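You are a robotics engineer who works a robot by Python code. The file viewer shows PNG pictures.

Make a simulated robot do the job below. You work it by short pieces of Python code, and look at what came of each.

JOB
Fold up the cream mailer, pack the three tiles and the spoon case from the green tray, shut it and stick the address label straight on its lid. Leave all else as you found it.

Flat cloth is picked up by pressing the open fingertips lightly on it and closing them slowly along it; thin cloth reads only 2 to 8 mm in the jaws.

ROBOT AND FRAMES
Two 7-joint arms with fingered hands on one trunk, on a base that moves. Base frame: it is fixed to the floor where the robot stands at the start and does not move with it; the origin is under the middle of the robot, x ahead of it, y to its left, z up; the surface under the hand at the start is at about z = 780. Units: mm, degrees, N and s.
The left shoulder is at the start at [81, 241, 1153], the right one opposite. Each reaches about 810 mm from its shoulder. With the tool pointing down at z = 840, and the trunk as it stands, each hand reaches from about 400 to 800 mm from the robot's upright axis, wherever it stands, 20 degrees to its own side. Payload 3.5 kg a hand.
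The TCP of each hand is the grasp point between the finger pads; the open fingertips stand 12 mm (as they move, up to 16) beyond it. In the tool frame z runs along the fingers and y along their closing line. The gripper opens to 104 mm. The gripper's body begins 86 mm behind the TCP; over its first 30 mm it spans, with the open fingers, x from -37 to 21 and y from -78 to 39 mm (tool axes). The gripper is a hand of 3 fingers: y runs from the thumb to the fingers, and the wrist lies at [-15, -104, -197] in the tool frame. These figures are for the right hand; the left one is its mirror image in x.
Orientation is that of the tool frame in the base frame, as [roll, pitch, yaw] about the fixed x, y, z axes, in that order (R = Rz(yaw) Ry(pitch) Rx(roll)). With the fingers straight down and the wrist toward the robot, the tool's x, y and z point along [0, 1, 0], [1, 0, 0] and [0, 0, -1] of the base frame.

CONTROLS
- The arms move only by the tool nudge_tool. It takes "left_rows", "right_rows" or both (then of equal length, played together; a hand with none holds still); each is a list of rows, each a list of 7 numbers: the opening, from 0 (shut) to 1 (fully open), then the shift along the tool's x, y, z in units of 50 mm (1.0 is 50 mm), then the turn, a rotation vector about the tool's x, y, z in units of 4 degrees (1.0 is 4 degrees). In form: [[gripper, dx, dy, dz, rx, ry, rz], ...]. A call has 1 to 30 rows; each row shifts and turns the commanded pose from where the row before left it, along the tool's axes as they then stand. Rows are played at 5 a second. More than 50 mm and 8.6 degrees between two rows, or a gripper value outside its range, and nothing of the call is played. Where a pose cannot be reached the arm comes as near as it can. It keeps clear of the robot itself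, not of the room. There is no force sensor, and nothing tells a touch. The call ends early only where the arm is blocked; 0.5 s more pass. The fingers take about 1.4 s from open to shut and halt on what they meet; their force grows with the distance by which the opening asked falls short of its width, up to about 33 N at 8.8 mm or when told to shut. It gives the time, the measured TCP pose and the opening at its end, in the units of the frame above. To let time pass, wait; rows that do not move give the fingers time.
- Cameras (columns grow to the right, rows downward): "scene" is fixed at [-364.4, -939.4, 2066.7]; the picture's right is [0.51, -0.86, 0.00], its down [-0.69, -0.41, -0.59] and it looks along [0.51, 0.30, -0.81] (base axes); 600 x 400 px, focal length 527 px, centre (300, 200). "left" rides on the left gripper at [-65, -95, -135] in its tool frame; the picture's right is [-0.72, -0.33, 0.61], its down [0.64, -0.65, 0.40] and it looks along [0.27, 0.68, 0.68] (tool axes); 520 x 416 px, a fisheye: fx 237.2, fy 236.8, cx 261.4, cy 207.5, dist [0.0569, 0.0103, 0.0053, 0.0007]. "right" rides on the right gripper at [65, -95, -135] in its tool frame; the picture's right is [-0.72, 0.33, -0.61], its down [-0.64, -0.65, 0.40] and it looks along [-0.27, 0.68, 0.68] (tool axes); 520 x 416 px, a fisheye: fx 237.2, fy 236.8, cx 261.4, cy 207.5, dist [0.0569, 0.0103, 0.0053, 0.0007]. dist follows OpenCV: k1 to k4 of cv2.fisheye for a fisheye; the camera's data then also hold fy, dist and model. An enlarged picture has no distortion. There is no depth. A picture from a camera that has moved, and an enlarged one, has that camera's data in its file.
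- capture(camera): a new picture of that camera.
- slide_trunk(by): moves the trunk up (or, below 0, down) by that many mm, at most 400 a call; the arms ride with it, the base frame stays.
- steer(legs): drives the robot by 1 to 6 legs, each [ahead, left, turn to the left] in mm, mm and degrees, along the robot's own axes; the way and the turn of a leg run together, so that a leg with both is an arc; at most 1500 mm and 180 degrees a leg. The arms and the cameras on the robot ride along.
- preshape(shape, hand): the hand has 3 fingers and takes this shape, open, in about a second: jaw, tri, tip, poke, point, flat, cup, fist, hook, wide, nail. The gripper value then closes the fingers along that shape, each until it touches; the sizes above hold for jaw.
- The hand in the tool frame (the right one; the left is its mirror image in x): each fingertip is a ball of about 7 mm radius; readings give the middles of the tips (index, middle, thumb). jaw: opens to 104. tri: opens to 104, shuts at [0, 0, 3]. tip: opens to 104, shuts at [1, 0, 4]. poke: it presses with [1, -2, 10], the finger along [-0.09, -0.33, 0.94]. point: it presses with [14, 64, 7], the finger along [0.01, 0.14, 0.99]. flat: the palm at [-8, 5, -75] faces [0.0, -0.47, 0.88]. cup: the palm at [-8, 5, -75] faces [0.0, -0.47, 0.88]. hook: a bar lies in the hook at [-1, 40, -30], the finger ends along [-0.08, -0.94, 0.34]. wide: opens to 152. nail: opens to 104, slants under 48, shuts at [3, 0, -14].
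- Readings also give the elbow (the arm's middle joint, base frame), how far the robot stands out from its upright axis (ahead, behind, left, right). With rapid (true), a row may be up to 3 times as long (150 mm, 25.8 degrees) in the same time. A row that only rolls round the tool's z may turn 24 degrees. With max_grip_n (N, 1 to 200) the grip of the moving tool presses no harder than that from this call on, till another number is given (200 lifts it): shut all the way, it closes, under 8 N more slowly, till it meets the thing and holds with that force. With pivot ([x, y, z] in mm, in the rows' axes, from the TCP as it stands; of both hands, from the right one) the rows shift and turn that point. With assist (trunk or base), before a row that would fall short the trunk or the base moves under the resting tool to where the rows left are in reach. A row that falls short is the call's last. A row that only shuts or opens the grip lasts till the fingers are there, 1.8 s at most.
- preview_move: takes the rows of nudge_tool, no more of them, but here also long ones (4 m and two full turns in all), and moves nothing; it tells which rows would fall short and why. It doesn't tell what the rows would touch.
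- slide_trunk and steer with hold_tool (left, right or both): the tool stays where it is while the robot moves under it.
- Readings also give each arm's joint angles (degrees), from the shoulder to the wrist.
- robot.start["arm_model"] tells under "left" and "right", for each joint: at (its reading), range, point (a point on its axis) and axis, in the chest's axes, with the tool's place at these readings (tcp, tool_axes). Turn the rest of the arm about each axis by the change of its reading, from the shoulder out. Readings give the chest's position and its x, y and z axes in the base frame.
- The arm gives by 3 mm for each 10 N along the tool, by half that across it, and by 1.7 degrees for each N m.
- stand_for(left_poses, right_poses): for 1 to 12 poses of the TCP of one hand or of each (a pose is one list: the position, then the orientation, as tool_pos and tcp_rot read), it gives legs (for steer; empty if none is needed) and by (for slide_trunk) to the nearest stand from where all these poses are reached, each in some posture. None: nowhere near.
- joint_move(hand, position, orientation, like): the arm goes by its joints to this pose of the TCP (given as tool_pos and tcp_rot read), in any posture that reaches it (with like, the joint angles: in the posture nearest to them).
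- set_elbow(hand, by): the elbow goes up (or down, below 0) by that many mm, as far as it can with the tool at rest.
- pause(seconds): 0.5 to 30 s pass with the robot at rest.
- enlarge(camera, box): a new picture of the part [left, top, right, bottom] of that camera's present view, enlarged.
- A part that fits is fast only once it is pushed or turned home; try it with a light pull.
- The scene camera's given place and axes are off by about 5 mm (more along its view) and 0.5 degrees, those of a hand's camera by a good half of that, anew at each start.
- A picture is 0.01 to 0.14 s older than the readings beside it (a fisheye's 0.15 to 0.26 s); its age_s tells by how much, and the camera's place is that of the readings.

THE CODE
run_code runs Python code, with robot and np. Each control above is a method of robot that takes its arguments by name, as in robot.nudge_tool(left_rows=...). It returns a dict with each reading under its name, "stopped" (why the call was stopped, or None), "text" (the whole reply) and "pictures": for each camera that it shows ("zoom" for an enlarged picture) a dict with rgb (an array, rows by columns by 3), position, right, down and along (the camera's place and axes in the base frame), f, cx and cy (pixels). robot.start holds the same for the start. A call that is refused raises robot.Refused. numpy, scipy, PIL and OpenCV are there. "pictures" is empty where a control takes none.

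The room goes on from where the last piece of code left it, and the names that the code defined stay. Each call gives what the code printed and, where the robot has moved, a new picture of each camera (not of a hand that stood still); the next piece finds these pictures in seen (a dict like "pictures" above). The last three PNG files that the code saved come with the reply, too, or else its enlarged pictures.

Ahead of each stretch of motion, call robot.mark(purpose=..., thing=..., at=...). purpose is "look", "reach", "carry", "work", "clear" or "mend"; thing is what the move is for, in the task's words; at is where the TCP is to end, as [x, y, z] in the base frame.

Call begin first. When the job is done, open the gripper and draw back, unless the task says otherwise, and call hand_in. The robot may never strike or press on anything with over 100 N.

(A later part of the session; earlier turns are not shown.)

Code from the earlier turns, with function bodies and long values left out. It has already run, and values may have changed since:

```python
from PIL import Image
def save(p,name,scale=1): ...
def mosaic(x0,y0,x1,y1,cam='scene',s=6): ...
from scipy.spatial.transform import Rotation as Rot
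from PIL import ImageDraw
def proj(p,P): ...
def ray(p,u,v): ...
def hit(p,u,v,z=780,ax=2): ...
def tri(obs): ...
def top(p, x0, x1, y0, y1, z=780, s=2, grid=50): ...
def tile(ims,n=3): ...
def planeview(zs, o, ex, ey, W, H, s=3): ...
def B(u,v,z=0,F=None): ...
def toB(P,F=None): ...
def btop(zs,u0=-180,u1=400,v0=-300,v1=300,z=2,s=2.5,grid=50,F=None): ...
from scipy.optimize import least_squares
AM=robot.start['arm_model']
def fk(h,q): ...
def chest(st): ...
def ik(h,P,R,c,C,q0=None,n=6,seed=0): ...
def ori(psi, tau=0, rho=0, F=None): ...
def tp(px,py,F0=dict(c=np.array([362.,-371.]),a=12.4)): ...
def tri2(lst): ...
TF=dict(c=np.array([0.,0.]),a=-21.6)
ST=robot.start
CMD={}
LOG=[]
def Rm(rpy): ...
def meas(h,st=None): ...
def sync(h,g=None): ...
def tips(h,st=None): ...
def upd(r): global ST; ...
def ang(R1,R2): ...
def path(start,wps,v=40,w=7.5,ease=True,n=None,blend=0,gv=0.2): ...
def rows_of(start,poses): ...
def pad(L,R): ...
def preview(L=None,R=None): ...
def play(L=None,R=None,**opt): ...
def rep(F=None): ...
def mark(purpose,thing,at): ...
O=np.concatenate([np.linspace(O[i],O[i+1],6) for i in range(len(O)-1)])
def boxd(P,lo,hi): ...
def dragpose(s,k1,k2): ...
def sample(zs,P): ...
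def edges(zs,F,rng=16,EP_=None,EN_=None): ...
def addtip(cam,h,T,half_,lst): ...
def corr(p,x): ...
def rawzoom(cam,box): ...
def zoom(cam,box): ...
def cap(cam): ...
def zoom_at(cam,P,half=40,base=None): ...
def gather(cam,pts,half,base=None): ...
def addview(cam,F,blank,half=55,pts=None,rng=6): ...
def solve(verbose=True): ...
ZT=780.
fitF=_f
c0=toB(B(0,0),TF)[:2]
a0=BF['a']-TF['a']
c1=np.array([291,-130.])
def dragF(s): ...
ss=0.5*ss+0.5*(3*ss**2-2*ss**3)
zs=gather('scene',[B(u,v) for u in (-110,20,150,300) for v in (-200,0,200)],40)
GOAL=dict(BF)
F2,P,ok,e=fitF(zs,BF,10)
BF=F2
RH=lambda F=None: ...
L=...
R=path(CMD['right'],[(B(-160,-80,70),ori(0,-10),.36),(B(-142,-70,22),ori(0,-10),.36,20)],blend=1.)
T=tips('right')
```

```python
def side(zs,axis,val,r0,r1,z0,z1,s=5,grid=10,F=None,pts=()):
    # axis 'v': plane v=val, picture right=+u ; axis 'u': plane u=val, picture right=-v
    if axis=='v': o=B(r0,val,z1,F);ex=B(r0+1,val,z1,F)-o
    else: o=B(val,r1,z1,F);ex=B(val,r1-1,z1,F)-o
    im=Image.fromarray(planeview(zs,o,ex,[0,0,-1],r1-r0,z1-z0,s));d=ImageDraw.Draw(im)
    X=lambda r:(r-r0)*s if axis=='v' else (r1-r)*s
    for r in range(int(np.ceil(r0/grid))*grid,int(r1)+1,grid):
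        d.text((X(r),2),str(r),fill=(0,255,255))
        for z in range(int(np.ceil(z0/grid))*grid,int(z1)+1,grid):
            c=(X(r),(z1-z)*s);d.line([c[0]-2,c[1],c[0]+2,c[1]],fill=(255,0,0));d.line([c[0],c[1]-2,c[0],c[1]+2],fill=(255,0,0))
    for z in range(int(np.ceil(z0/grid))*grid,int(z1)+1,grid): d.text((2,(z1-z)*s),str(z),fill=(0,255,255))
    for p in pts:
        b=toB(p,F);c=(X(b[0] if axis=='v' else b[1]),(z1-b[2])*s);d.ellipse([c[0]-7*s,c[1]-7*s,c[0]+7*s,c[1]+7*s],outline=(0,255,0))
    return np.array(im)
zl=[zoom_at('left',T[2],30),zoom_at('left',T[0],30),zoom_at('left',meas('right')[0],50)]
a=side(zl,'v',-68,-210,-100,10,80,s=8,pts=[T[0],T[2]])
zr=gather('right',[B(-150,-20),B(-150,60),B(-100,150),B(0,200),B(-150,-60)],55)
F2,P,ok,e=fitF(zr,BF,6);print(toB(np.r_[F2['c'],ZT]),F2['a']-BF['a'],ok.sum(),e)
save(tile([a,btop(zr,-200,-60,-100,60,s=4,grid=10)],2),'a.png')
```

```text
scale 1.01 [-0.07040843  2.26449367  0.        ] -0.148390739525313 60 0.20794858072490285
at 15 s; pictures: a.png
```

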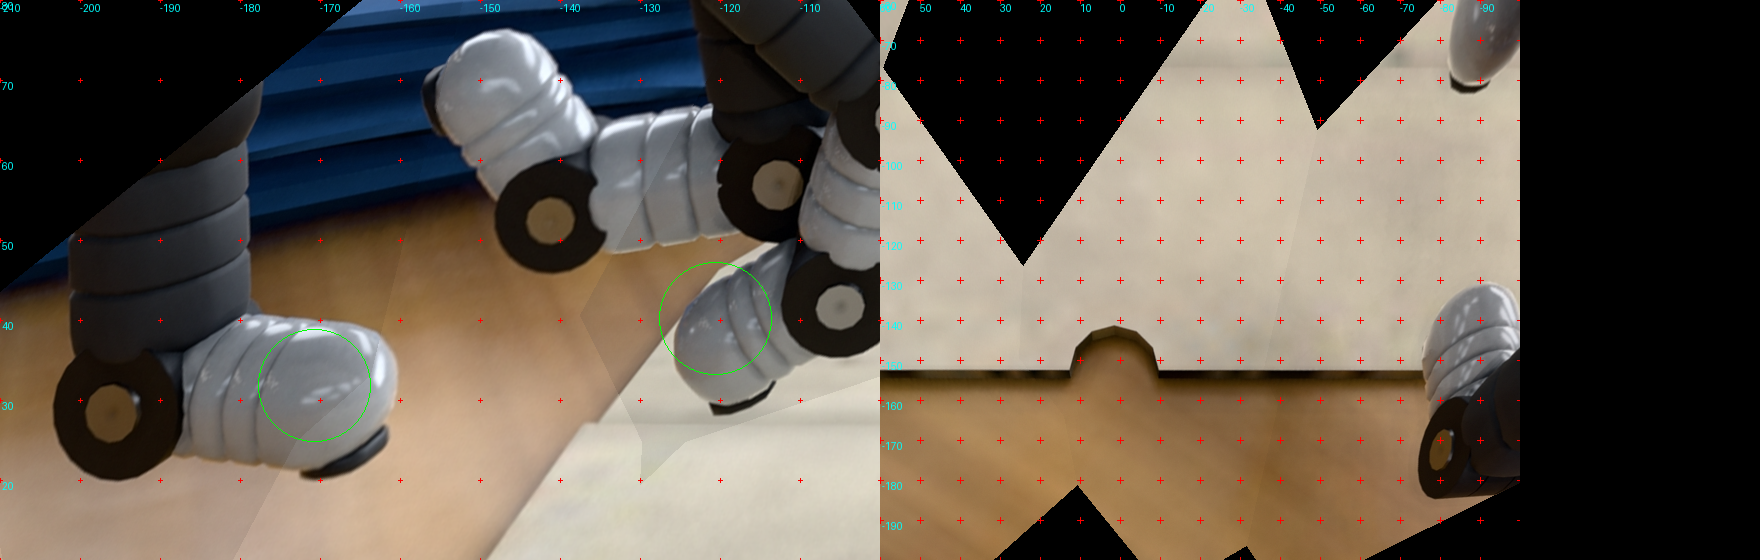

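```python
BF=dict(c=B(0,1)[:2],a=BF['a']-0.05)
TH=np.array([1.4,-25.8,-14.9]);IX=np.array([2.0,25.1,-14.5])
def at(tip,P,R,g,v=None): 
    o=(np.asarray(P)-R@tip,R,g); return o+(v,) if v else o
Rs=ori(0,-6)
R=path(CMD['right'],[at(TH,B(-166,-68,12),Rs,.36,8),at(TH,B(-164,-68,6.5),Rs,.36,3),at(TH,B(-153,-68,6.5),Rs,.36,3)],ease=False)
mark('work','cream mailer front wall',R[-1][0]);play(R=R);rep()
T=tips('right')
save(tile([zoom_at('right',T[2],40),zoom_at('left',T[2],25)],2),'a.png')
```

```text
left tcpB [ 9.7 36.7 13.4] err [-2.2 -1.3  4.4] 0.6deg w 97.7 q [75, 8, -81, 62, 68, -45, -4]
   tips [[3.9, -21.8, 11.6], [21.7, -24.3, 10.4], [10.7, 95.1, 11.2]] tool [[-6.1, 58.4, 3.1], [11.7, 61.0, 4.4], [1.2, -58.4, 0.9]]
right tcpB [-126.1  -70.7   -4.7] err [-0.3 -1.3  0.9] 0.4deg w 37.2 q [-66, 142, 28, 102, -14, -16, 124]
   tips [[-102.6, -68.8, 12.2], [-134.6, -79.3, 41.6], [-155.2, -69.6, 6.9]] tool [[2.0, 25.1, -14.5], [-8.7, -3.8, -46.9], [1.0, -27.8, -14.4]]
at 17 s; pictures: scene, right, left, a.png
```

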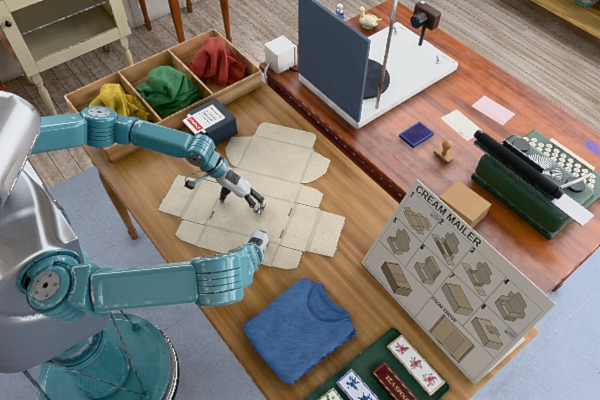

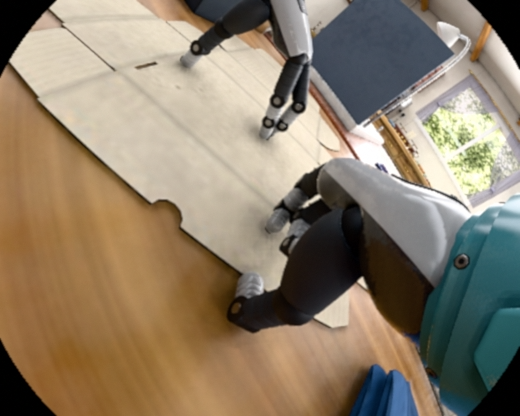

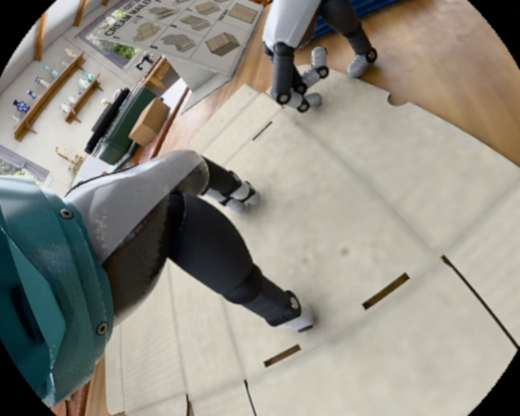

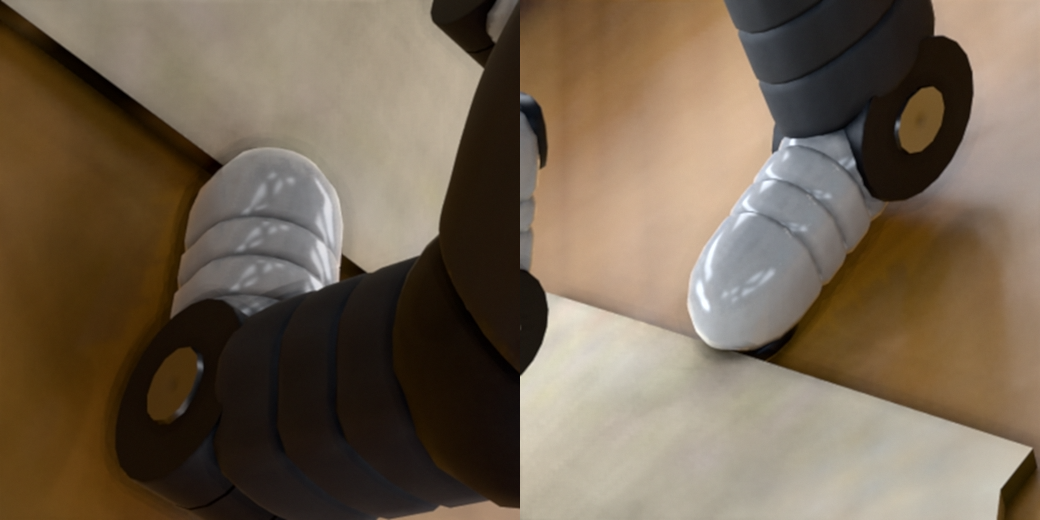

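```python
print(ST['right_elbow'],ST['chest position'])
c,C=chest(ST)
def swivel(h,P,R,q0=None,n=14):
    sols=ik(h,P,R,*chest(ST),n=n)
    return sols
def sweep(h,P,R,q0):
    c,C=chest(ST);lo,hi=np.array(AM[h]['range']).T;q=np.array(q0,float)
    z0=(c+C@fk(h,q)[2][3])[2]
    for dz in (0,-40,-80,-120,-160,-200,-240,-280):
        def f(q):
            p,r,pts=fk(h,q);return np.r_[c+C@p-P,200*Rot.from_matrix(R.T@C@r).as_rotvec(),.2*((c+C@pts[3])[2]-z0-dz)]
        s=least_squares(f,np.clip(q,lo+.1,hi-.1),bounds=(lo,hi));q=s.x
        print(dz,q.round(0),np.linalg.norm(s.fun[:6]).round(1),toB(c+C@fk(h,q)[2][3],TF).round(0))
sweep('right',*CMD['right'][:2],ST['right_joint angles'])
zs=gather('scene',[B(u,v) for u in (-110,20,150,300) for v in (-200,0,200)],40)
F2,P,ok,e=fitF(zs,BF,10);print(toB(np.r_[F2['c'],ZT]),F2['a']-BF['a'],ok.sum(),e)
save(btop(zs,s=1.2),'a.png')
```

```text
[-37.7, -573.1, 1188.3] [-130.2, -87.1, 1155.6]
0 [-66. 142.  27. 102. -18. -17. 128.] 0.0 [ 178. -543.  408.]
-40 [-66. 142.  27. 102. -18. -17. 128.] 0.4 [ 177. -543.  408.]
-80 [-66. 142.  27. 102. -18. -17. 128.] 0.8 [ 177. -544.  408.]
-120 [-66. 142.  27. 102. -18. -17. 128.] 1.2 [ 177. -545.  407.]
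-160 [-66. 142.  27. 102. -18. -17. 127.] 1.5 [ 176. -545.  407.]
-200 [-66. 141.  27. 103. -17. -17. 127.] 1.9 [ 176. -546.  407.]
-240 [-66. 141.  27. 103. -17. -16. 127.] 2.3 [ 175. -547.  407.]
-280 [-66. 141.  27. 103. -17. -16. 127.] 2.7 [ 175. -547.  407.]
scale 1.0067 [ 1.88461078 -0.35116488  0.        ] 0.9527928867209248 208 0.20317565025938608
at 19 s; pictures: a.png
```

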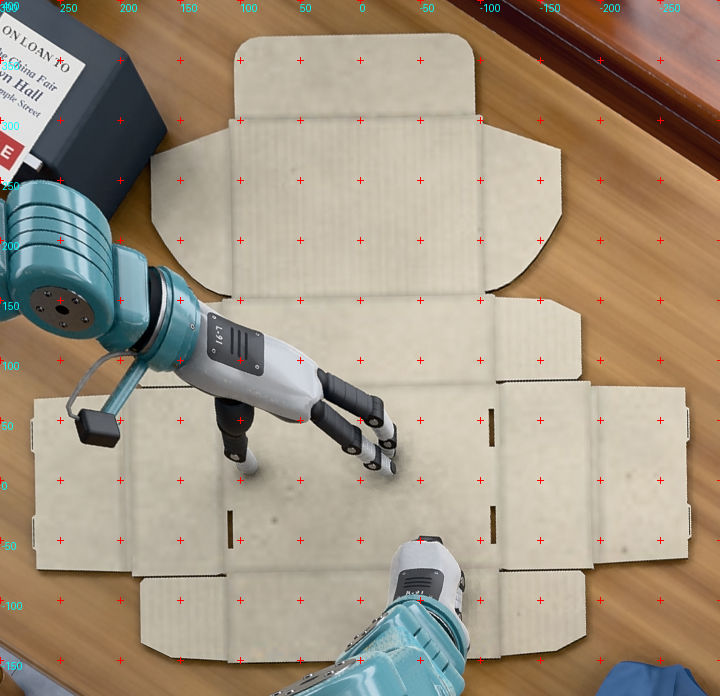

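```python
BF=F2
hb=toB(CMD['right'][0]+CMD['right'][1]@TH);print(hb)
def arcF(th,tau,r=75.,off=None):
    off=off if off is not None else np.array([hb[0]+77+75,hb[2]-2])
    return at(TH,B(-77-r*np.cos(np.radians(th))+off[0],hb[1],2+r*np.sin(np.radians(th))+off[1]),ori(-0.95,tau),.36)
R=[arcF(th,tau,r) for th,tau,r in ((2,-6.5,74.5),(5,-8,74),(9,-10,74),(14,-12,74),(20,-14,74))]
pv=preview(R=R)
if 'every row' in pv['text']:
    play(R=R);rep();T=tips('right')
    save(tile([zoom_at('right',T[2],60),zoom_at('left',T[2],45)],2),'a.png')
```

```text
[-155.98810154  -65.06396642    6.5       ]
preview: every row is in reach
right fingertips at the last pose, as now bent (base frame): [[259.0, -452.0, 823.0], [226.0, -471.0, 848.0], [210.0, -464.0, 811.0]]
left tcpB [ 9.6 36.3 13.1] err [-1.1 -1.9  4.1] 0.6deg w 103.7 q [75, 8, -81, 62, 68, -45, -4]
   tips [[2.7, -22.1, 11.3], [19.9, -24.2, 10.9], [10.2, 95.4, 10.2]] tool [[-6.1, 58.4, 3.1], [11.1, 60.2, 3.6], [-0.3, -59.2, 1.6]]
right tcpB [-120.8  -66.3   22.6] err [ 1.1  0.6 -1. ] 0.2deg w 36.2 q [-67, 135, 32, 106, -25, -21, 128]
   tips [[-100.0, -64.7, 42.8], [-136.1, -74.6, 67.2], [-149.9, -63.2, 31.0]] tool [[2.0, 25.1, -14.5], [-8.7, -3.8, -46.9], [2.5, -26.2, -15.2]]
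at 21 s; pictures: scene, right, left, a.png
```

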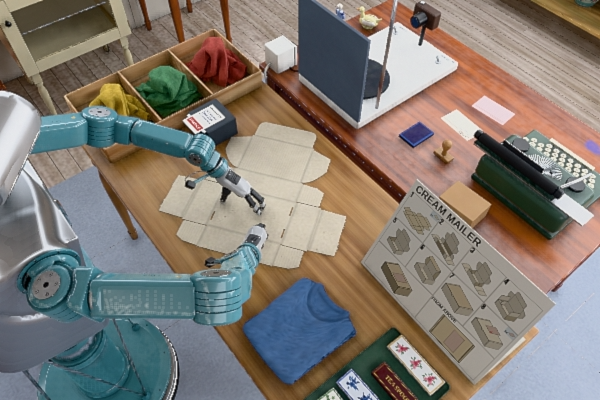

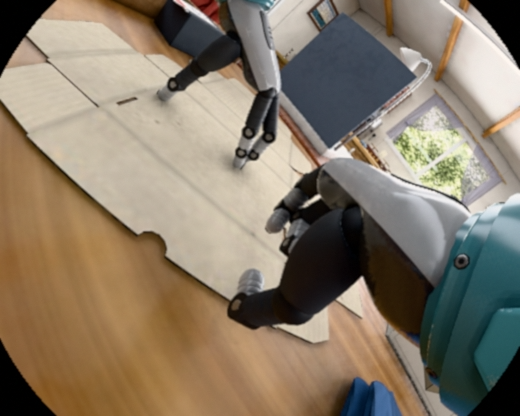

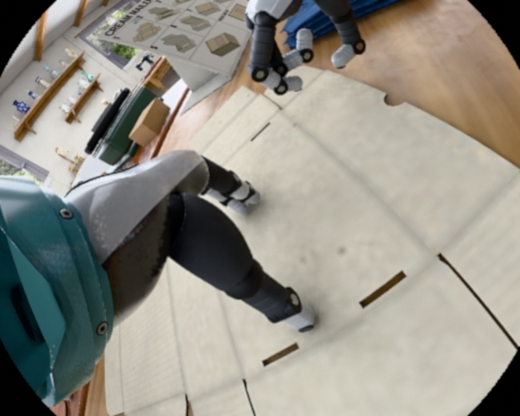

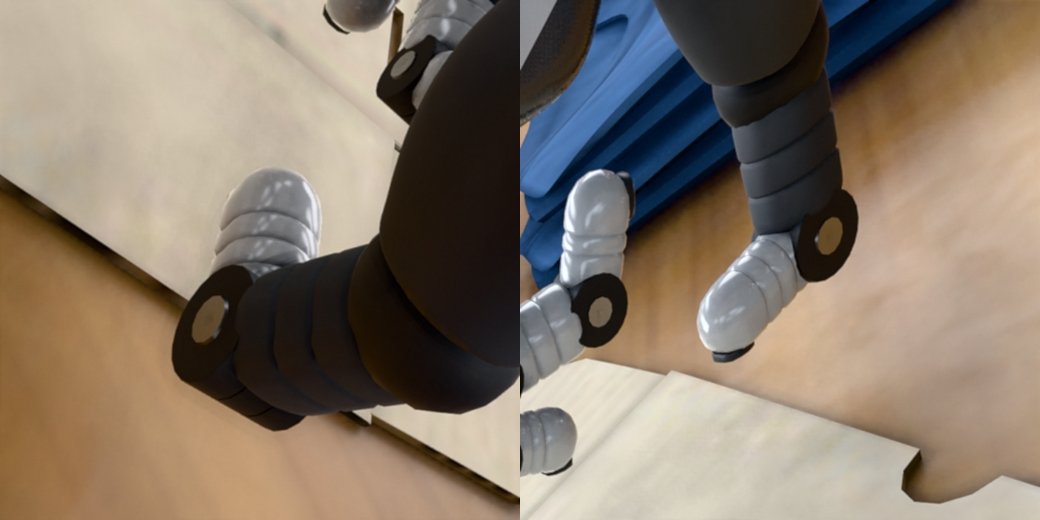

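```python
JI={'left':np.array([-6.1,58.4,3.1]),'right':np.array([6.5,58.1,2.7])}
def rotB(axis,deg,F=None):
    o=B(0,0,0,F);ax={'u':B(1,0,0,F)-o,'v':B(0,1,0,F)-o,'z':np.array([0,0,1.])}[axis]
    return Rot.from_rotvec(ax*np.radians(deg)).as_matrix()
for h,rho in (('right',10),('right',-10),('left',10),('left',-10)):
    Q=ori(0,6,rho);print(h,rho,(Q@JI[h])[2].round(1),(Q@np.array([-np.sign(JI[h][0])*11,59,3.7]))[2].round(1))
def show(h,P,Q,cc=None,n=8,q0=None):
    cc=cc or chest(ST);seen_=[]
    for e,q,el in ik(h,P,Q,*cc,n=n,q0=q0):
        if e<6 and not any(np.abs(q-s).max()<25 for s in seen_): seen_.append(q);print('  ',h,e,q.astype(int).tolist(),toB(el,TF).round(0))
    if not seen_: print('  ',h,'none',e)
p=at(JI['right'],B(0,-160,60),ori(-10,6,10),1.);show('right',*p[:2])
GF=dict(c=B(204,-130,0,TF)[:2],a=TF['a'])
p=at(JI['right'],B(0,-160,10,GF),ori(15,6,10,GF),1.);show('right',*p[:2])
c,C=chest(ST);cb=(c+B(-87,0,0,TF)-B(0,0,0,TF),C)
for th,roll in ((0,0),(60,35),(115,75)):
    Q=rotB('v',-roll,GF)@ori(-100,65,0,GF);t=np.radians(th)
    p=at(JI['right'],B(77+105*np.cos(t),-115,8+105*np.sin(t),GF),Q,1.);print(th);show('right',*p[:2],cb)
print('holder');show('left',B(-28,50,12,GF),ori(0,0,0,GF),cb);show('left',B(-28,50,12,GF),ori(-25,0,0,GF),cb)
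```

```text
right 10 -7.5 -11.6
right -10 -9.8 -7.8
left 10 -10.1 -7.8
left -10 -8.0 -11.6
   right 0.0 [62, 27, -30, 63, -123, 75, 169] [ 166. -495.  224.]
   right 0.0 [110, 32, -138, 63, -35, 30, 159] [ 199. -513.  402.]
   right 0.0 [93, -20, 100, 63, -56, -75, -74] [ 224. -293.  335.]
   right none 40.1
0
   right 0.0 [76, 29, -74, 67, -89, 66, -50] [ 104. -491.  271.]
   right 0.0 [70, 27, -61, 67, 81, -73, 130] [  97. -482.  245.]
   right 0.0 [91, 30, -102, 67, 112, -53, 127] [ 119. -493.  326.]
   right 0.0 [109, -23, 141, 67, -93, -65, 57] [ 130. -267.  398.]
   right 0.0 [111, -21, 147, 67, 82, 61, -123] [ 133. -277.  406.]
60
   right 0.0 [52, 48, -55, 120, -136, 57, -25] [   7. -578.  223.]
   right 0.0 [44, 43, -44, 120, 43, -63, 148] [  -4. -561.  191.]
   right 0.0 [28, 21, -18, 120, -144, 81, -54] [ -36. -468.  112.]
115
   right 0.0 [-16, 18, -15, 131, 23, -19, 93] [-256. -459.  103.]
   right 0.0 [25, 56, -70, 131, 124, 44, 20] [ -94. -606.  192.]
   right 0.0 [20, 55, -66, 131, -55, -42, -162] [-105. -603.  186.]
   right 0.0 [-18, 10, -9, 131, -140, 24, -110] [-269. -416.   97.]
holder
   left 0.0 [29, 15, -55, 122, -6, -100, 55] [-43. 165.  98.]
   left 0.0 [56, 25, -82, 122, 12, -98, 84] [ 51. 212. 178.]
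   left 0.0 [73, 25, -99, 122, -158, 93, -80] [ 96. 212. 240.]
   left 0.0 [51, 32, -74, 124, 18, -80, 56] [ 26. 249. 175.]
   left 0.0 [69, 34, -93, 124, -158, 74, -108] [ 71. 256. 235.]
at 21 s; pictures: none, as the robot has not moved
```

```python
def track(h,poses,q0,cc=None,every=1,quiet=False):
    c,C=cc or chest(ST);lo,hi=np.array(AM[h]['range']).T;q=np.array(q0,float);worst=0
    for i,p in enumerate(poses):
        q1=q.copy()
        def f(q):
            pp,r,_=fk(h,q);return np.r_[c+C@pp-p[0],200*Rot.from_matrix(p[1].T@C@r).as_rotvec(),.02*(q-q1)]
        s=least_squares(f,np.clip(q,lo+.1,hi-.1),bounds=(lo,hi));q=s.x;worst=max(worst,np.linalg.norm(s.fun[:6]))
        if not quiet and (i%every==0 or i==len(poses)-1): print(i,q.round(0).astype(int).tolist(),np.linalg.norm(s.fun[:6]).round(1),toB(c+C@fk(h,q)[2][3],TF).round(0))
    return q,worst
RD=ori(40,6,-10,TF)
up=(B(-150,-110,130),ori(5,0),1.)
qa,_=track('right',path(CMD['right'],[up]),ST['right_joint angles'],every=9)
tg=at(JI['right'],B(30,-160,90),RD,1.)
c,C=chest(ST)
for q0 in ([62,27,-30,63,57,-75,-11],[80,35,-80,63,90,-50,-11]):
  qb,_=track('right',[tg],q0)
  for s in np.linspace(0,1,9):
    p,r,pts=fk('right',qa+(qb-qa)*s);print('  ',toB(c+C@p,TF).round(0),toB(c+C@pts[3],TF).round(0))
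```

```text
0 [-62, 135, 28, 107, -23, -17, 128] 0.0 [ 154. -572.  420.]
4 [-37, 142, 14, 104, -17, 9, 132] 0.0 [ 132. -548.  518.]
0 [69, 25, -38, 64, 49, -74, -23] 0.0 [ 186. -480.  247.]
   [ 391. -391.  130.] [ 132. -548.  518.]
   [ 464. -526.  224.] [  63. -606.  513.]
   [ 467. -672.  282.] [   4. -647.  474.]
   [ 432. -786.  271.] [ -31. -669.  410.]
   [ 404. -831.  199.] [ -33. -669.  337.]
   [ 412. -794.  110.] [  -1. -648.  272.]
   [ 454. -685.   50.] [  56. -607.  231.]
   [ 502. -532.   48.] [ 124. -550.  222.]
   [ 527. -370.  100.] [ 186. -480.  247.]
0 [89, 35, -84, 64, 79, -54, -12] 0.0 [ 194. -519.  329.]
   [ 391. -391.  130.] [ 132. -548.  518.]
   [ 446. -546.  212.] [  58. -604.  521.]
   [ 433. -690.  246.] [  -4. -644.  486.]
   [ 398. -781.  210.] [ -39. -667.  426.]
   [ 385. -793.  129.] [ -36. -671.  358.]
   [ 411. -728.   53.] [   3. -656.  302.]
   [ 460. -613.   20.] [  66. -624.  274.]
   [ 503. -484.   40.] [ 136. -577.  284.]
   [ 527. -370.  100.] [ 194. -519.  329.]
at 21 s; pictures: none, as the robot has not moved
```

```python
qb,_=track('right',[tg],[62,27,-30,63,57,-75,-11],quiet=True)
for a_,b_,z_,ps in ((230,-470,140,35),(200,-470,160,20),(170,-500,200,10),(230,-420,200,20),(260,-560,160,30)):
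    mid=(B(a_,b_,z_,TF),ori(ps,0,0,TF),1.)
    qa,w=track('right',path(CMD['right'],[(B(-160,-80,70),ori(0,-10),.5),mid],v=20,w=4),ST['right_joint angles'],quiet=True)
    print((a_,b_,z_,ps),qa.round(0),round(w,1))
    print('  ',[toB(c+C@fk('right',qa+(qb-qa)*s)[0],TF).round(0).astype(int).tolist() for s in np.linspace(0,1,7)])
for e in LOG[-8:]: print(e['t'],e['right_joint angles'])
```

```text
(230, -470, 140, 35) [  2. 130. -27. 134. -22.   3. 121.] 0.0
   [[230, -470, 140], [349, -541, 186], [415, -626, 205], [453, -670, 174], [487, -636, 118], [518, -526, 85], [527, -370, 100]]
(200, -470, 160, 20) [  8. 138. -35. 144. -15.  -7. 127.] 3.5
   [[202, -472, 160], [320, -543, 200], [391, -622, 216], [437, -663, 186], [477, -633, 132], [514, -526, 95], [527, -370, 100]]
(170, -500, 200, 10) [ 23. 146. -46. 144. -16.   4. 134.] 14.2
   [[176, -507, 201], [299, -564, 236], [385, -629, 254], [444, -667, 228], [491, -639, 169], [525, -533, 116], [527, -370, 100]]
(230, -420, 200, 20) [  5. 147. -17. 144.  21.  -6. 109.] 4.7
   [[233, -421, 200], [341, -513, 261], [395, -614, 277], [429, -669, 230], [469, -639, 156], [509, -529, 104], [527, -370, 100]]
(260, -560, 160, 30) [ 10. 125. -33. 117. -21.  19. 118.] 0.0
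   [[260, -560, 160], [366, -608, 192], [431, -666, 202], [472, -689, 170], [506, -643, 117], [530, -526, 86], [527, -370, 100]]
1.9 [-26.6, 58.6, 72.1, 140.8, 81.8, -94.3, 20.4]
4.8 [-26.6, 58.6, 72.0, 140.8, 81.7, -94.3, 20.4]
6.3 [-26.6, 58.5, 72.0, 140.8, 81.7, -94.2, 20.4]
10.1 [-26.6, 58.6, 72.0, 140.8, 81.7, -94.3, 20.4]
11.0 [-26.6, 58.6, 72.0, 140.8, 81.7, -94.3, 20.4]
14.7 [-67.5, 129.7, 34.9, 108.7, -6.4, -17.4, 105.7]
16.9 [-66.1, 141.5, 27.5, 102.4, -14.2, -16.4, 124.0]
21.4 [-66.8, 134.8, 31.7, 106.5, -25.1, -20.8, 128.1]
at 21 s; pictures: none, as the robot has not moved
```

```python
mid=(B(235,-485,150,TF),ori(35,0,0,TF),1.)
R=path(CMD['right'],[(B(-150,-85,75),ori(0,-10),.6),mid],blend=.8)
mark('mend','cream mailer',mid[0]);play(R=R);print(ST['right_joint angles'],toB(ST['right_elbow'],TF))
r=upd(robot.set_elbow(hand='right',by=-300));print(r['text'][:200]);print(ST['right_joint angles'],toB(ST['right_elbow'],TF));rep()
```

```text
[4.3, 129.2, -29.0, 131.0, -17.2, 6.9, 115.6] [ -23.50693553 -612.14010976  551.6       ]
t: 25.4
left_tool_pos: [342.2, -328.6, 793.3]
left_tcp_rot: [178.5, 0.1, 12.2]
left_width: 103.9
left_shape: jaw
left_fingertips: [[-6.1, 58.4, 3.1], [11.1, 60.2, 3.6], [0.3, -59.7, 2.5]]
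left_joint a
[38.0, 107.0, -44.2, 131.0, -83.6, 32.3, 173.1] [ -80.82911802 -664.30501555  442.5       ]
left tcpB [ 9.5 36.5 13.3] err [-1.2 -1.7  4.3] 0.8deg w 103.9 q [75, 8, -81, 62, 68, -45, -4]
   tips [[2.6, -21.9, 11.7], [19.7, -23.9, 11.3], [10.6, 96.1, 9.2]] tool [[-6.1, 58.4, 3.1], [11.1, 60.2, 3.6], [0.3, -59.7, 2.5]]
right tcpB [-330.   -97.   148.2] err [ 2.   1.9 -1.8] 0.2deg w 97.4 q [38, 107, -44, 131, -84, 32, 173]
   tips [[-271.1, -94.8, 146.7], [-333.8, -105.7, 195.1], [-389.8, -97.3, 146.6]] tool [[2.0, 58.9, 1.6], [-8.7, -3.8, -46.9], [-0.2, -59.8, 1.5]]
at 25 s; pictures: scene, right
```

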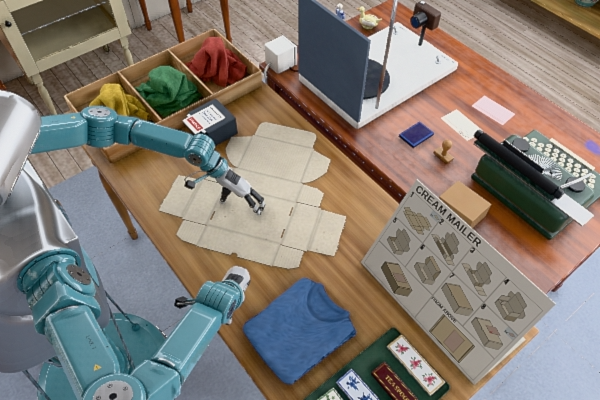

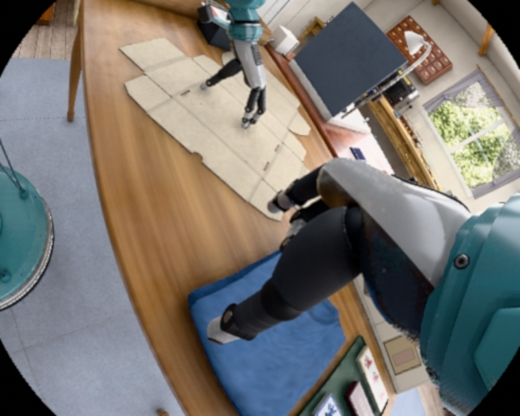

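```python
qa=np.array(ST['right_joint angles'])
tg=at(JI['right'],B(30,-160,100),RD,1.)
for q0 in ([62,27,-30,63,57,-75,-11],[85,36,-80,63,85,-50,-11]):
    qb,_=track('right',[tg],q0)
    print([toB(c+C@fk('right',qa+(qb-qa)*s)[0],TF).round(0).astype(int).tolist() for s in np.linspace(0,1,9)])
for tg2 in (CMD['right'],(B(350,-400,150,TF),RD)):
  for q0 in ([38,107,-44,131,96,-32,-7],[45,60,-50,131,70,-65,-7]):
    qb,_=track('right',[tg2],q0)
    print([toB(c+C@fk('right',qa+(qb-qa)*s)[0],TF).round(0).astype(int).tolist() for s in np.linspace(0,1,9)])
```

```text
0 [69, 25, -38, 65, 49, -75, -23] 0.0 [ 187. -481.  251.]
[[236, -484, 149], [326, -449, 198], [411, -452, 260], [483, -490, 304], [535, -538, 306], [567, -564, 264], [577, -542, 198], [563, -472, 139], [527, -370, 110]]
0 [90, 35, -84, 65, 79, -55, -12] 0.0 [ 194. -520.  333.]
[[236, -484, 149], [304, -453, 175], [378, -450, 207], [449, -468, 222], [506, -490, 209], [544, -495, 175], [558, -474, 136], [550, -430, 111], [527, -370, 110]]
0 [38, 108, -45, 131, 98, -32, -8] 0.0 [ -81. -664.  446.]
[[236, -484, 149], [246, -443, 174], [268, -422, 204], [295, -426, 227], [318, -447, 234], [325, -475, 222], [312, -496, 196], [280, -501, 168], [235, -485, 150]]
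0 [56, 104, -58, 131, 94, -39, -7] 0.0 [ -89. -669.  418.]
[[236, -484, 149], [250, -442, 177], [277, -423, 211], [306, -430, 237], [329, -456, 244], [334, -486, 230], [319, -506, 201], [283, -506, 169], [235, -485, 150]]
0 [67, 63, -53, 119, 66, -73, 8] 0.0 [  75. -628.  302.]
[[236, -484, 149], [283, -426, 191], [334, -402, 243], [381, -410, 281], [419, -435, 290], [439, -455, 266], [434, -456, 222], [403, -434, 177], [350, -400, 150]]
0 [59, 60, -44, 119, 64, -77, 6] 0.0 [  76. -621.  281.]
[[236, -484, 149], [286, -424, 193], [339, -399, 248], [387, -409, 290], [425, -436, 299], [444, -459, 274], [438, -461, 226], [404, -437, 178], [350, -400, 150]]
at 25 s; pictures: none, as the robot has not moved
```

```python
def rpy(R): return Rot.from_matrix(R).as_euler('xyz',degrees=True).tolist()
RD=ori(40,4,0,TF); LD=ori(-56,5,10,TF); NI=np.array([2.0,58.9,1.6])
P=B(350,-400,150,TF)
mark('reach','cream mailer',at(NI,B(30,-160,8),RD,1.)[0])
r=upd(robot.joint_move(hand='right',position=P.tolist(),orientation=rpy(RD),like=[59,60,-44,119,64,-77,6]))
print(ST['right_joint angles'],toB(meas('right')[0],TF))
CMD['right']=[P,RD,1.]
zs=gather('scene',[B(u,v) for u in (-110,20,150,300) for v in (-200,0,200)],40)
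F2,_,ok,e=fitF(zs,BF,10);print(toB(np.r_[F2['c'],ZT]),F2['a']-BF['a'],ok.sum(),e);BF=F2
R=path(CMD['right'],[at(NI,B(30,-160,45),RD,1.),at(NI,B(30,-160,12),RD,1.,15),at(NI,B(30,-160,7),RD,1.,4)],blend=.6)
L=path(CMD['left'],[(CMD['left'][0]+[0,0,22],CMD['left'][1],1.,20),at(JI['left'],B(30,160,35),LD,1.),at(JI['left'],B(30,160,12),LD,1.,15),at(JI['left'],B(30,160,7),LD,1.,4)],blend=.6)
pv=preview(L=L,R=R)
if 'every row' in pv['text']: play(L=L,R=R);rep()
save(tile([zoom_at('right',tips('right')[0],30),zoom_at('left',tips('left')[0],30),zoom_at('scene',tips('right')[0],15)]),'a.png')
```

```text
[55.3, 60.0, -37.6, 112.5, 74.3, -75.3, 0.6] [ 349.45016044 -399.62165277  149.1       ]
scale 1.0067 [ 1.5336679  -2.27555011  0.        ] 0.4185728653652543 208 0.20391130221127213
preview: every row is in reach
left fingertips at the last pose, as now bent (base frame): [[335.0, -205.0, 787.0], [352.0, -202.0, 789.0], [314.0, -90.0, 799.0]]
right fingertips at the last pose, as now bent (base frame): [[410.0, -518.0, 787.0], [357.0, -546.0, 840.0], [298.0, -556.0, 796.0]]
left tcpB [ 34.8 216.7  18.6] err [-0.8 -1.1  2.5] 0.6deg w 104.0 q [73, 40, -84, 105, 50, -54, 13]
   tips [[29.2, 158.8, 10.1], [46.2, 156.8, 12.4], [34.8, 275.6, 21.0]] tool [[-6.1, 58.4, 3.1], [11.1, 60.2, 3.6], [-0.6, -58.9, 2.0]]
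right tcpB [ -29.5 -167.5   15.3] err [-1.2 -0.4  2.6] 0.5deg w 97.4 q [69, 23, -45, 44, 67, -60, -35]
   tips [[29.6, -162.3, 9.6], [-29.6, -176.0, 62.4], [-89.0, -172.6, 17.6]] tool [[0.2, 59.6, 2.0], [-8.7, -3.8, -46.9], [-0.2, -59.8, 1.5]]
at 34 s; pictures: scene, right, left, a.png
```

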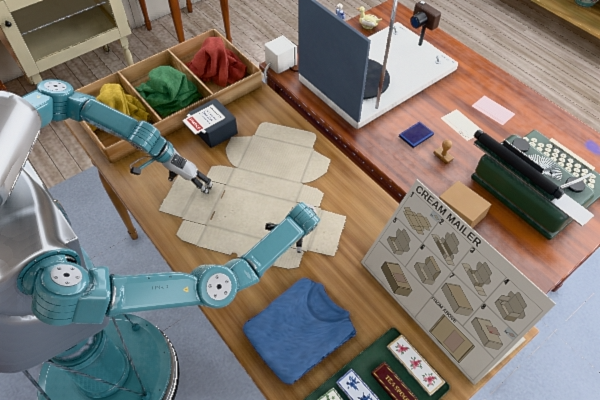

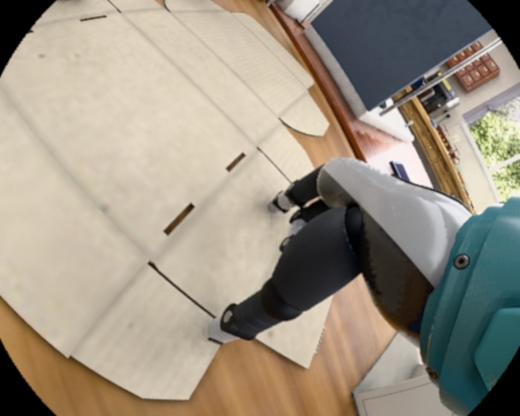

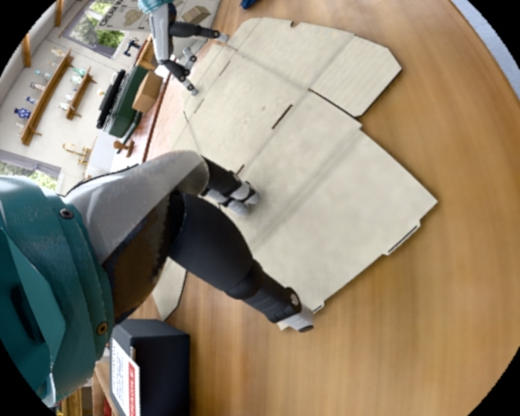

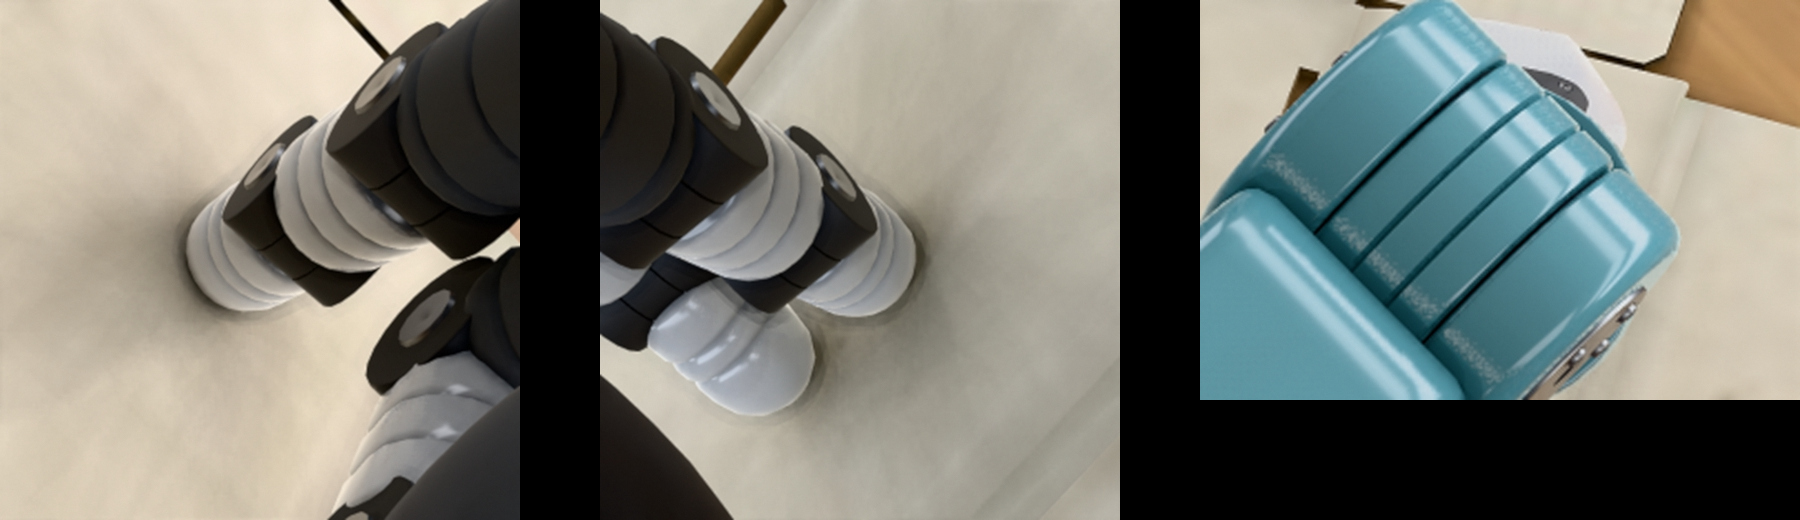

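```python
c0=toB(B(0,0),TF)[:2];a0=BF['a']-TF['a'];c1=np.array([206,-130.]);print(c0,a0)
def dragF(s,k1=0,k2=0):
    c=c0+(c1-c0)*np.array([s,s+k1*s*(1-s)]);return dict(c=B(c[0],c[1],0,TF)[:2],a=TF['a']+a0*(1-(s+k2*s*(1-s))))
for k1,k2 in ((0,0),(-.5,0),(0,.3),(0,-.3),(-.5,-.3)):
    ds=[]
    for s in np.linspace(0,1,11):
        F=dragF(s,k1,k2);P=np.array([toB(B(u,v,0,F),TF)[:2] for u,v in O*1.007])
        ds.append((round(boxd(P,np.array([497,79]),np.array([605,205]))),round(boxd(P,np.array([220,-680]),np.array([462,-476])))))
    print(k1,k2,ds)
K=(0,0.2)
def dr(ss):
    Fs=[dragF(s,*K) for s in ss]
    return [at(JI['left'],B(30,160,7,F),LD,1.) for F in Fs],[at(NI,B(30,-160,7,F),RD,1.) for F in Fs]
L,R=dr(np.linspace(0,1,15)[1:]);preview(L=L,R=R)
L,R=dr([.015,.05,.1,.15,.18])
mark('carry','cream mailer',dr([1])[1][0][0]);play(L=L,R=R);BF=dragF(.18,*K);rep()
zs=gather('scene',[B(u,v) for u in (-110,20,150,300) for v in (-200,0,200)],40)
save(btop(zs,s=1.2),'a.png')
F2,_,ok,e=fitF(zs,BF,20);print(toB(np.r_[F2['c'],ZT]),F2['a']-BF['a'],ok.sum(),e)
```

```text
[ 454.61012792 -215.98888643] 35.03620180395175
0 0 [(0, 31), (0, 40), (0, 8), (1, 9), (3, 15), (7, 22), (11, 30), (17, 40), (23, 49), (31, 61), (42, 71)]
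-0.5 0 [(0, 31), (2, 36), (6, 8), (10, 0), (14, 5), (18, 11), (22, 20), (26, 31), (30, 42), (34, 57), (42, 71)]
0 0.3 [(0, 31), (1, 36), (4, 2), (8, 7), (12, 14), (17, 22), (21, 31), (26, 40), (31, 50), (35, 62), (42, 71)]
0 -0.3 [(0, 31), (0, 40), (0, 17), (0, 11), (0, 17), (0, 23), (2, 31), (8, 39), (16, 49), (27, 61), (42, 71)]
-0.5 -0.3 [(0, 31), (0, 36), (1, 14), (3, 2), (5, 6), (8, 12), (12, 20), (17, 30), (23, 42), (31, 57), (42, 71)]
preview: every row is in reach
left fingertips at the last pose, as now bent (base frame): [[230.0, -59.0, 787.0], [247.0, -56.0, 789.0], [209.0, 56.0, 800.0]]
right fingertips at the last pose, as now bent (base frame): [[108.0, -359.0, 786.0], [60.0, -386.0, 840.0], [1.0, -396.0, 796.0]]
left tcpB [ 26.5 217.7  17.8] err [-1.7 -0.3  1.7] 0.4deg w 103.3 q [71, 46, -84, 112, 48, -54, 14]
   tips [[28.6, 158.5, 8.7], [45.1, 161.1, 11.8], [18.9, 276.1, 20.5]] tool [[-6.0, 59.6, 3.3], [11.0, 58.8, 3.2], [-0.6, -58.9, 2.0]]
right tcpB [ -25.5 -175.2   16. ] err [ 1.4 -0.7  3.3] 1.3deg w 89.7 q [58, 35, -45, 73, 63, -62, -19]
   tips [[20.7, -165.3, 8.2], [-25.2, -183.7, 63.1], [-84.0, -187.6, 17.5]] tool [[0.3, 47.6, 5.4], [-8.7, -3.8, -46.9], [-0.2, -59.8, 1.5]]
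scale 0.9894 [-0.02916652  6.23076368  0.        ] 0.03139028377903674 20 0.6419297377395381
at 37 s; pictures: scene, right, left, a.png
```

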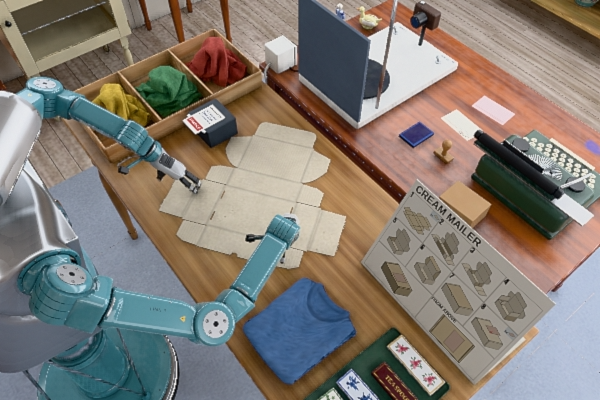

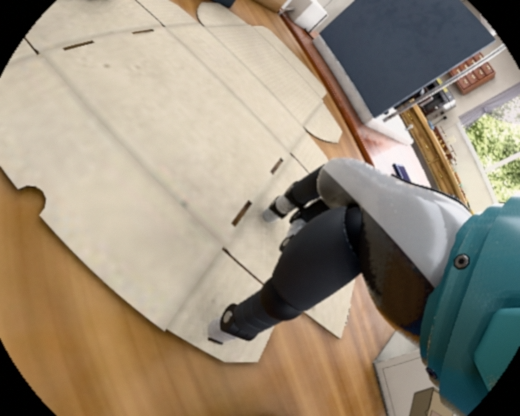

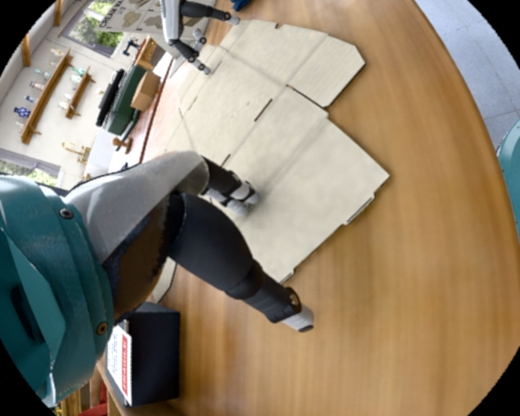

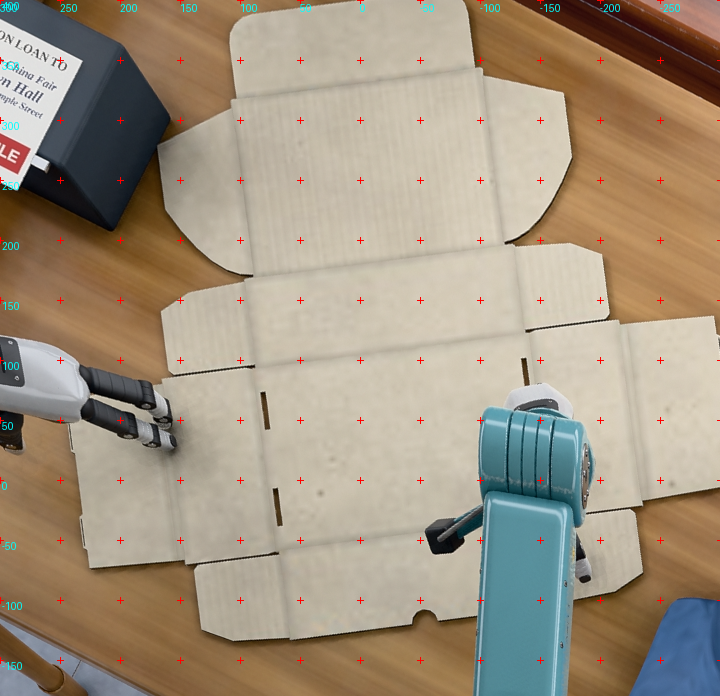

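```python
F2,_,ok,e=fitF(zs,dragF(0),10);BF=F2;print(toB(B(0,0),TF),BF['a']-TF['a'],ok.sum(),e)
up=lambda h,d:path(CMD[h],[(CMD[h][0]+[0,0,d],CMD[h][1],CMD[h][2],20)])
mark('mend','cream mailer',B(85,-193,7))
play(L=up('left',28),R=up('right',28))
upd(robot.preshape(shape='point',hand='right'));print(ST['right_fingertips'],ST['right_width'])
PT={'right':np.array(ST['right_fingertips'][0])}
RD=ori(15,-5,0,TF); LD=ori(-40,7,10,TF)
R=path(CMD['right'],[at(PT['right'],B(90,-199,32),RD,1.),at(PT['right'],B(88,-197,14),RD,1.,12)],blend=.5)
L=path(CMD['left'],[at(JI['left'],B(90,199,32),LD,1.),at(JI['left'],B(88,197,14),LD,1.,12)],blend=.5)
pv=preview(L=L,R=R)
if 'every row' in pv['text']: play(L=L,R=R);rep()
save(tile([zoom_at('right',tips('right')[0],45),zoom_at('left',tips('left')[0],45),zoom_at('scene',tips('left')[0],25)]),'a.png')
```

```text
scale 1.0065 [ 454.51023431 -216.01019029    0.        ] 35.027326662835456 212 0.2064054614874351
[[14.3, 67.6, -2.3], [-9.1, -7.8, -51.9], [18.1, 33.1, -28.2]] 0.0
preview: every row is in reach
left fingertips at the last pose, as now bent (base frame): [[383.0, -156.0, 794.0], [398.0, -148.0, 796.0], [330.0, -52.0, 810.0]]
right fingertips at the last pose, as now bent (base frame): [[474.0, -540.0, 794.0], [393.0, -554.0, 837.0], [439.0, -532.0, 815.0]]
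left tcpB [ 76.4 254.4  25.2] err [-0.8  0.6  0.1] 0.1deg w 103.8 q [73, 44, -83, 106, 46, -61, 26]
   tips [[87.7, 196.6, 13.8], [103.7, 201.7, 16.4], [59.7, 310.7, 30.2]] tool [[-6.0, 59.6, 3.3], [11.0, 58.9, 3.7], [-0.6, -58.9, 2.0]]
right tcpB [  20.1 -189.5    5.1] err [ 0.1 -2.  -0.7] 0.3deg w 0.0 q [67, 18, -45, 41, 49, -44, -4]
   tips [[83.7, -198.0, 11.3], [5.5, -194.9, 61.4], [51.3, -181.7, 34.5]] tool [[13.5, 63.1, -0.8], [-10.0, -7.0, -57.1], [17.9, 29.2, -27.0]]
at 42 s; pictures: scene, right, left, a.png
```

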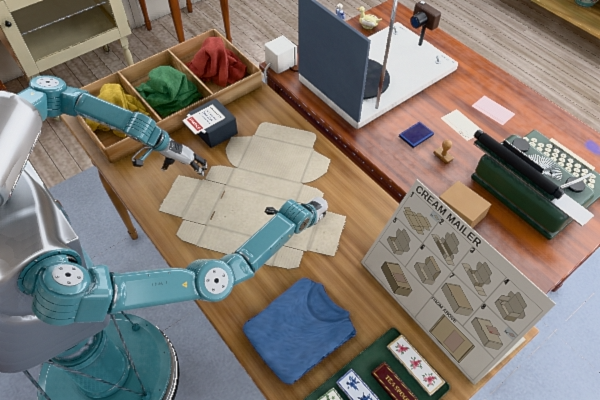

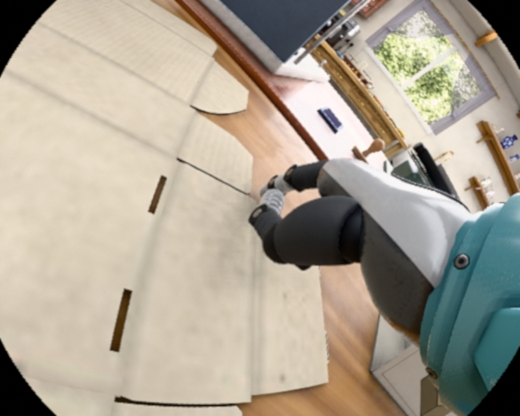

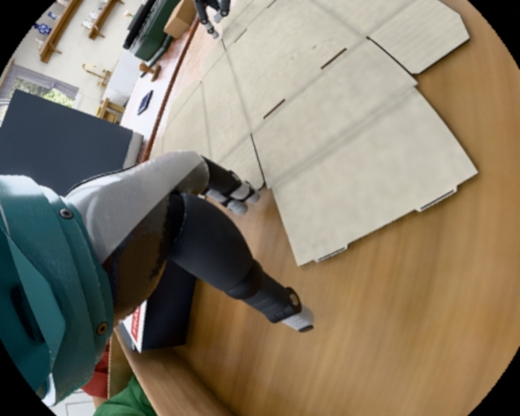

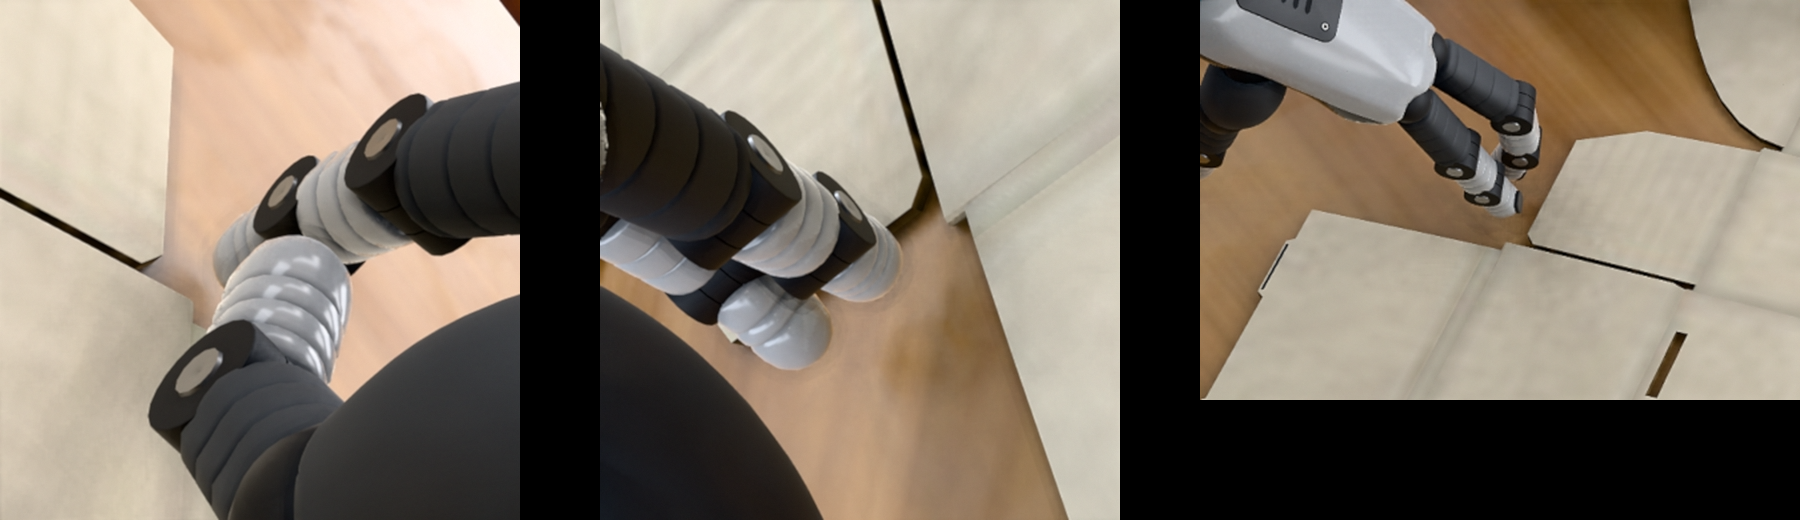

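```python
PT['right']=np.array(ST['right_fingertips'][0])
a0=BF['a']-TF['a'];W0=toB(B(271,171),TF)[:2];W1=np.array([206+271,-130+171.]);print(W0)
def dragF(s):
    w=np.array([W0[0]+(W1[0]-W0[0])*s**1.6,W0[1]-5*min(1,5*s)+(W1[1]-W0[1]+5)*s**2]);al=a0*(1-s);a=np.radians(al)
    c=w-np.array([271*np.cos(a)-171*np.sin(a),271*np.sin(a)+171*np.cos(a)])
    return dict(c=B(c[0],c[1],0,TF)[:2],a=TF['a']+al)
ds=[]
for s in np.linspace(0,1,11):
    F=dragF(s);P=np.array([toB(B(u,v,0,F),TF)[:2] for u,v in O*1.007])
    ds.append((round(boxd(P,np.array([497,79]),np.array([605,205]))),round(boxd(P,np.array([220,-680]),np.array([452,-476])))))
print(ds)
def dr(ss):
    Fs=[dragF(s) for s in ss]
    return ([at(JI['left'],B(83.5,192,6.8,F),ori(-40-20*s,7,10,TF),1.) for F,s in zip(Fs,ss)],
            [at(PT['right'],B(83.5,-192,6.8,F),ori(15+35*s,-5+15*s,0,TF),1.) for F,s in zip(Fs,ss)])
L,R=dr(np.linspace(0,1,15)[1:]);preview(L=L,R=R)
L,R=dr([.02,.06,.11,.16,.2])
L=[at(JI['left'],B(87,195,10),LD,1.),at(JI['left'],B(86.5,194,6.8),LD,1.)]+L
R=[at(PT['right'],B(87,-195,9),RD,1.),at(PT['right'],B(86.5,-194,6.8),RD,1.)]+R
mark('carry','cream mailer',dr([1])[1][0][0]);play(L=L,R=R);BF=dragF(.2);rep()
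zs=gather('scene',[B(u,v) for u in (-110,20,150,300) for v in (-200,0,200)],40)
save(btop(zs,s=1.2),'a.png')
F2,_,ok,e=fitF(zs,BF,12);print(toB(np.r_[F2['c'],ZT]),F2['a']-BF['a'],ok.sum(),e)
```

```text
[578.27791099  79.56308693]
[(0, 31), (2, 37), (5, 19), (7, 2), (9, 9), (12, 17), (16, 26), (21, 36), (26, 47), (32, 60), (42, 71)]
preview: every row is in reach
left fingertips at the last pose, as now bent (base frame): [[292.0, -49.0, 787.0], [309.0, -47.0, 789.0], [278.0, 67.0, 803.0]]
right fingertips at the last pose, as now bent (base frame): [[150.0, -406.0, 786.0], [110.0, -455.0, 854.0], [124.0, -415.0, 818.0]]
left tcpB [ 69.1 248.2  18.2] err [-0.6  0.1  0.3] 0.3deg w 103.8 q [72, 47, -83, 109, 47, -58, 22]
   tips [[83.5, 191.1, 6.7], [99.3, 197.1, 9.4], [49.4, 303.5, 23.3]] tool [[-6.0, 59.6, 3.3], [11.0, 58.9, 3.7], [-0.6, -58.9, 2.0]]
right tcpB [  19.6 -199.     3.3] err [ 0.2 -0.2 -0.5] 0.3deg w 95.9 q [59, 29, -44, 63, 51, -52, -3]
   tips [[83.1, -192.8, 5.5], [9.4, -207.8, 60.1], [49.5, -184.1, 31.3]] tool [[12.9, 62.5, 0.2], [-10.0, -7.0, -57.1], [17.9, 29.2, -27.0]]
scale 1.0068 [ 1.13144125 -2.73160244  0.        ] -0.0680745893610375 215 0.21773048371565015
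at 44 s; pictures: scene, right, left, a.png
```

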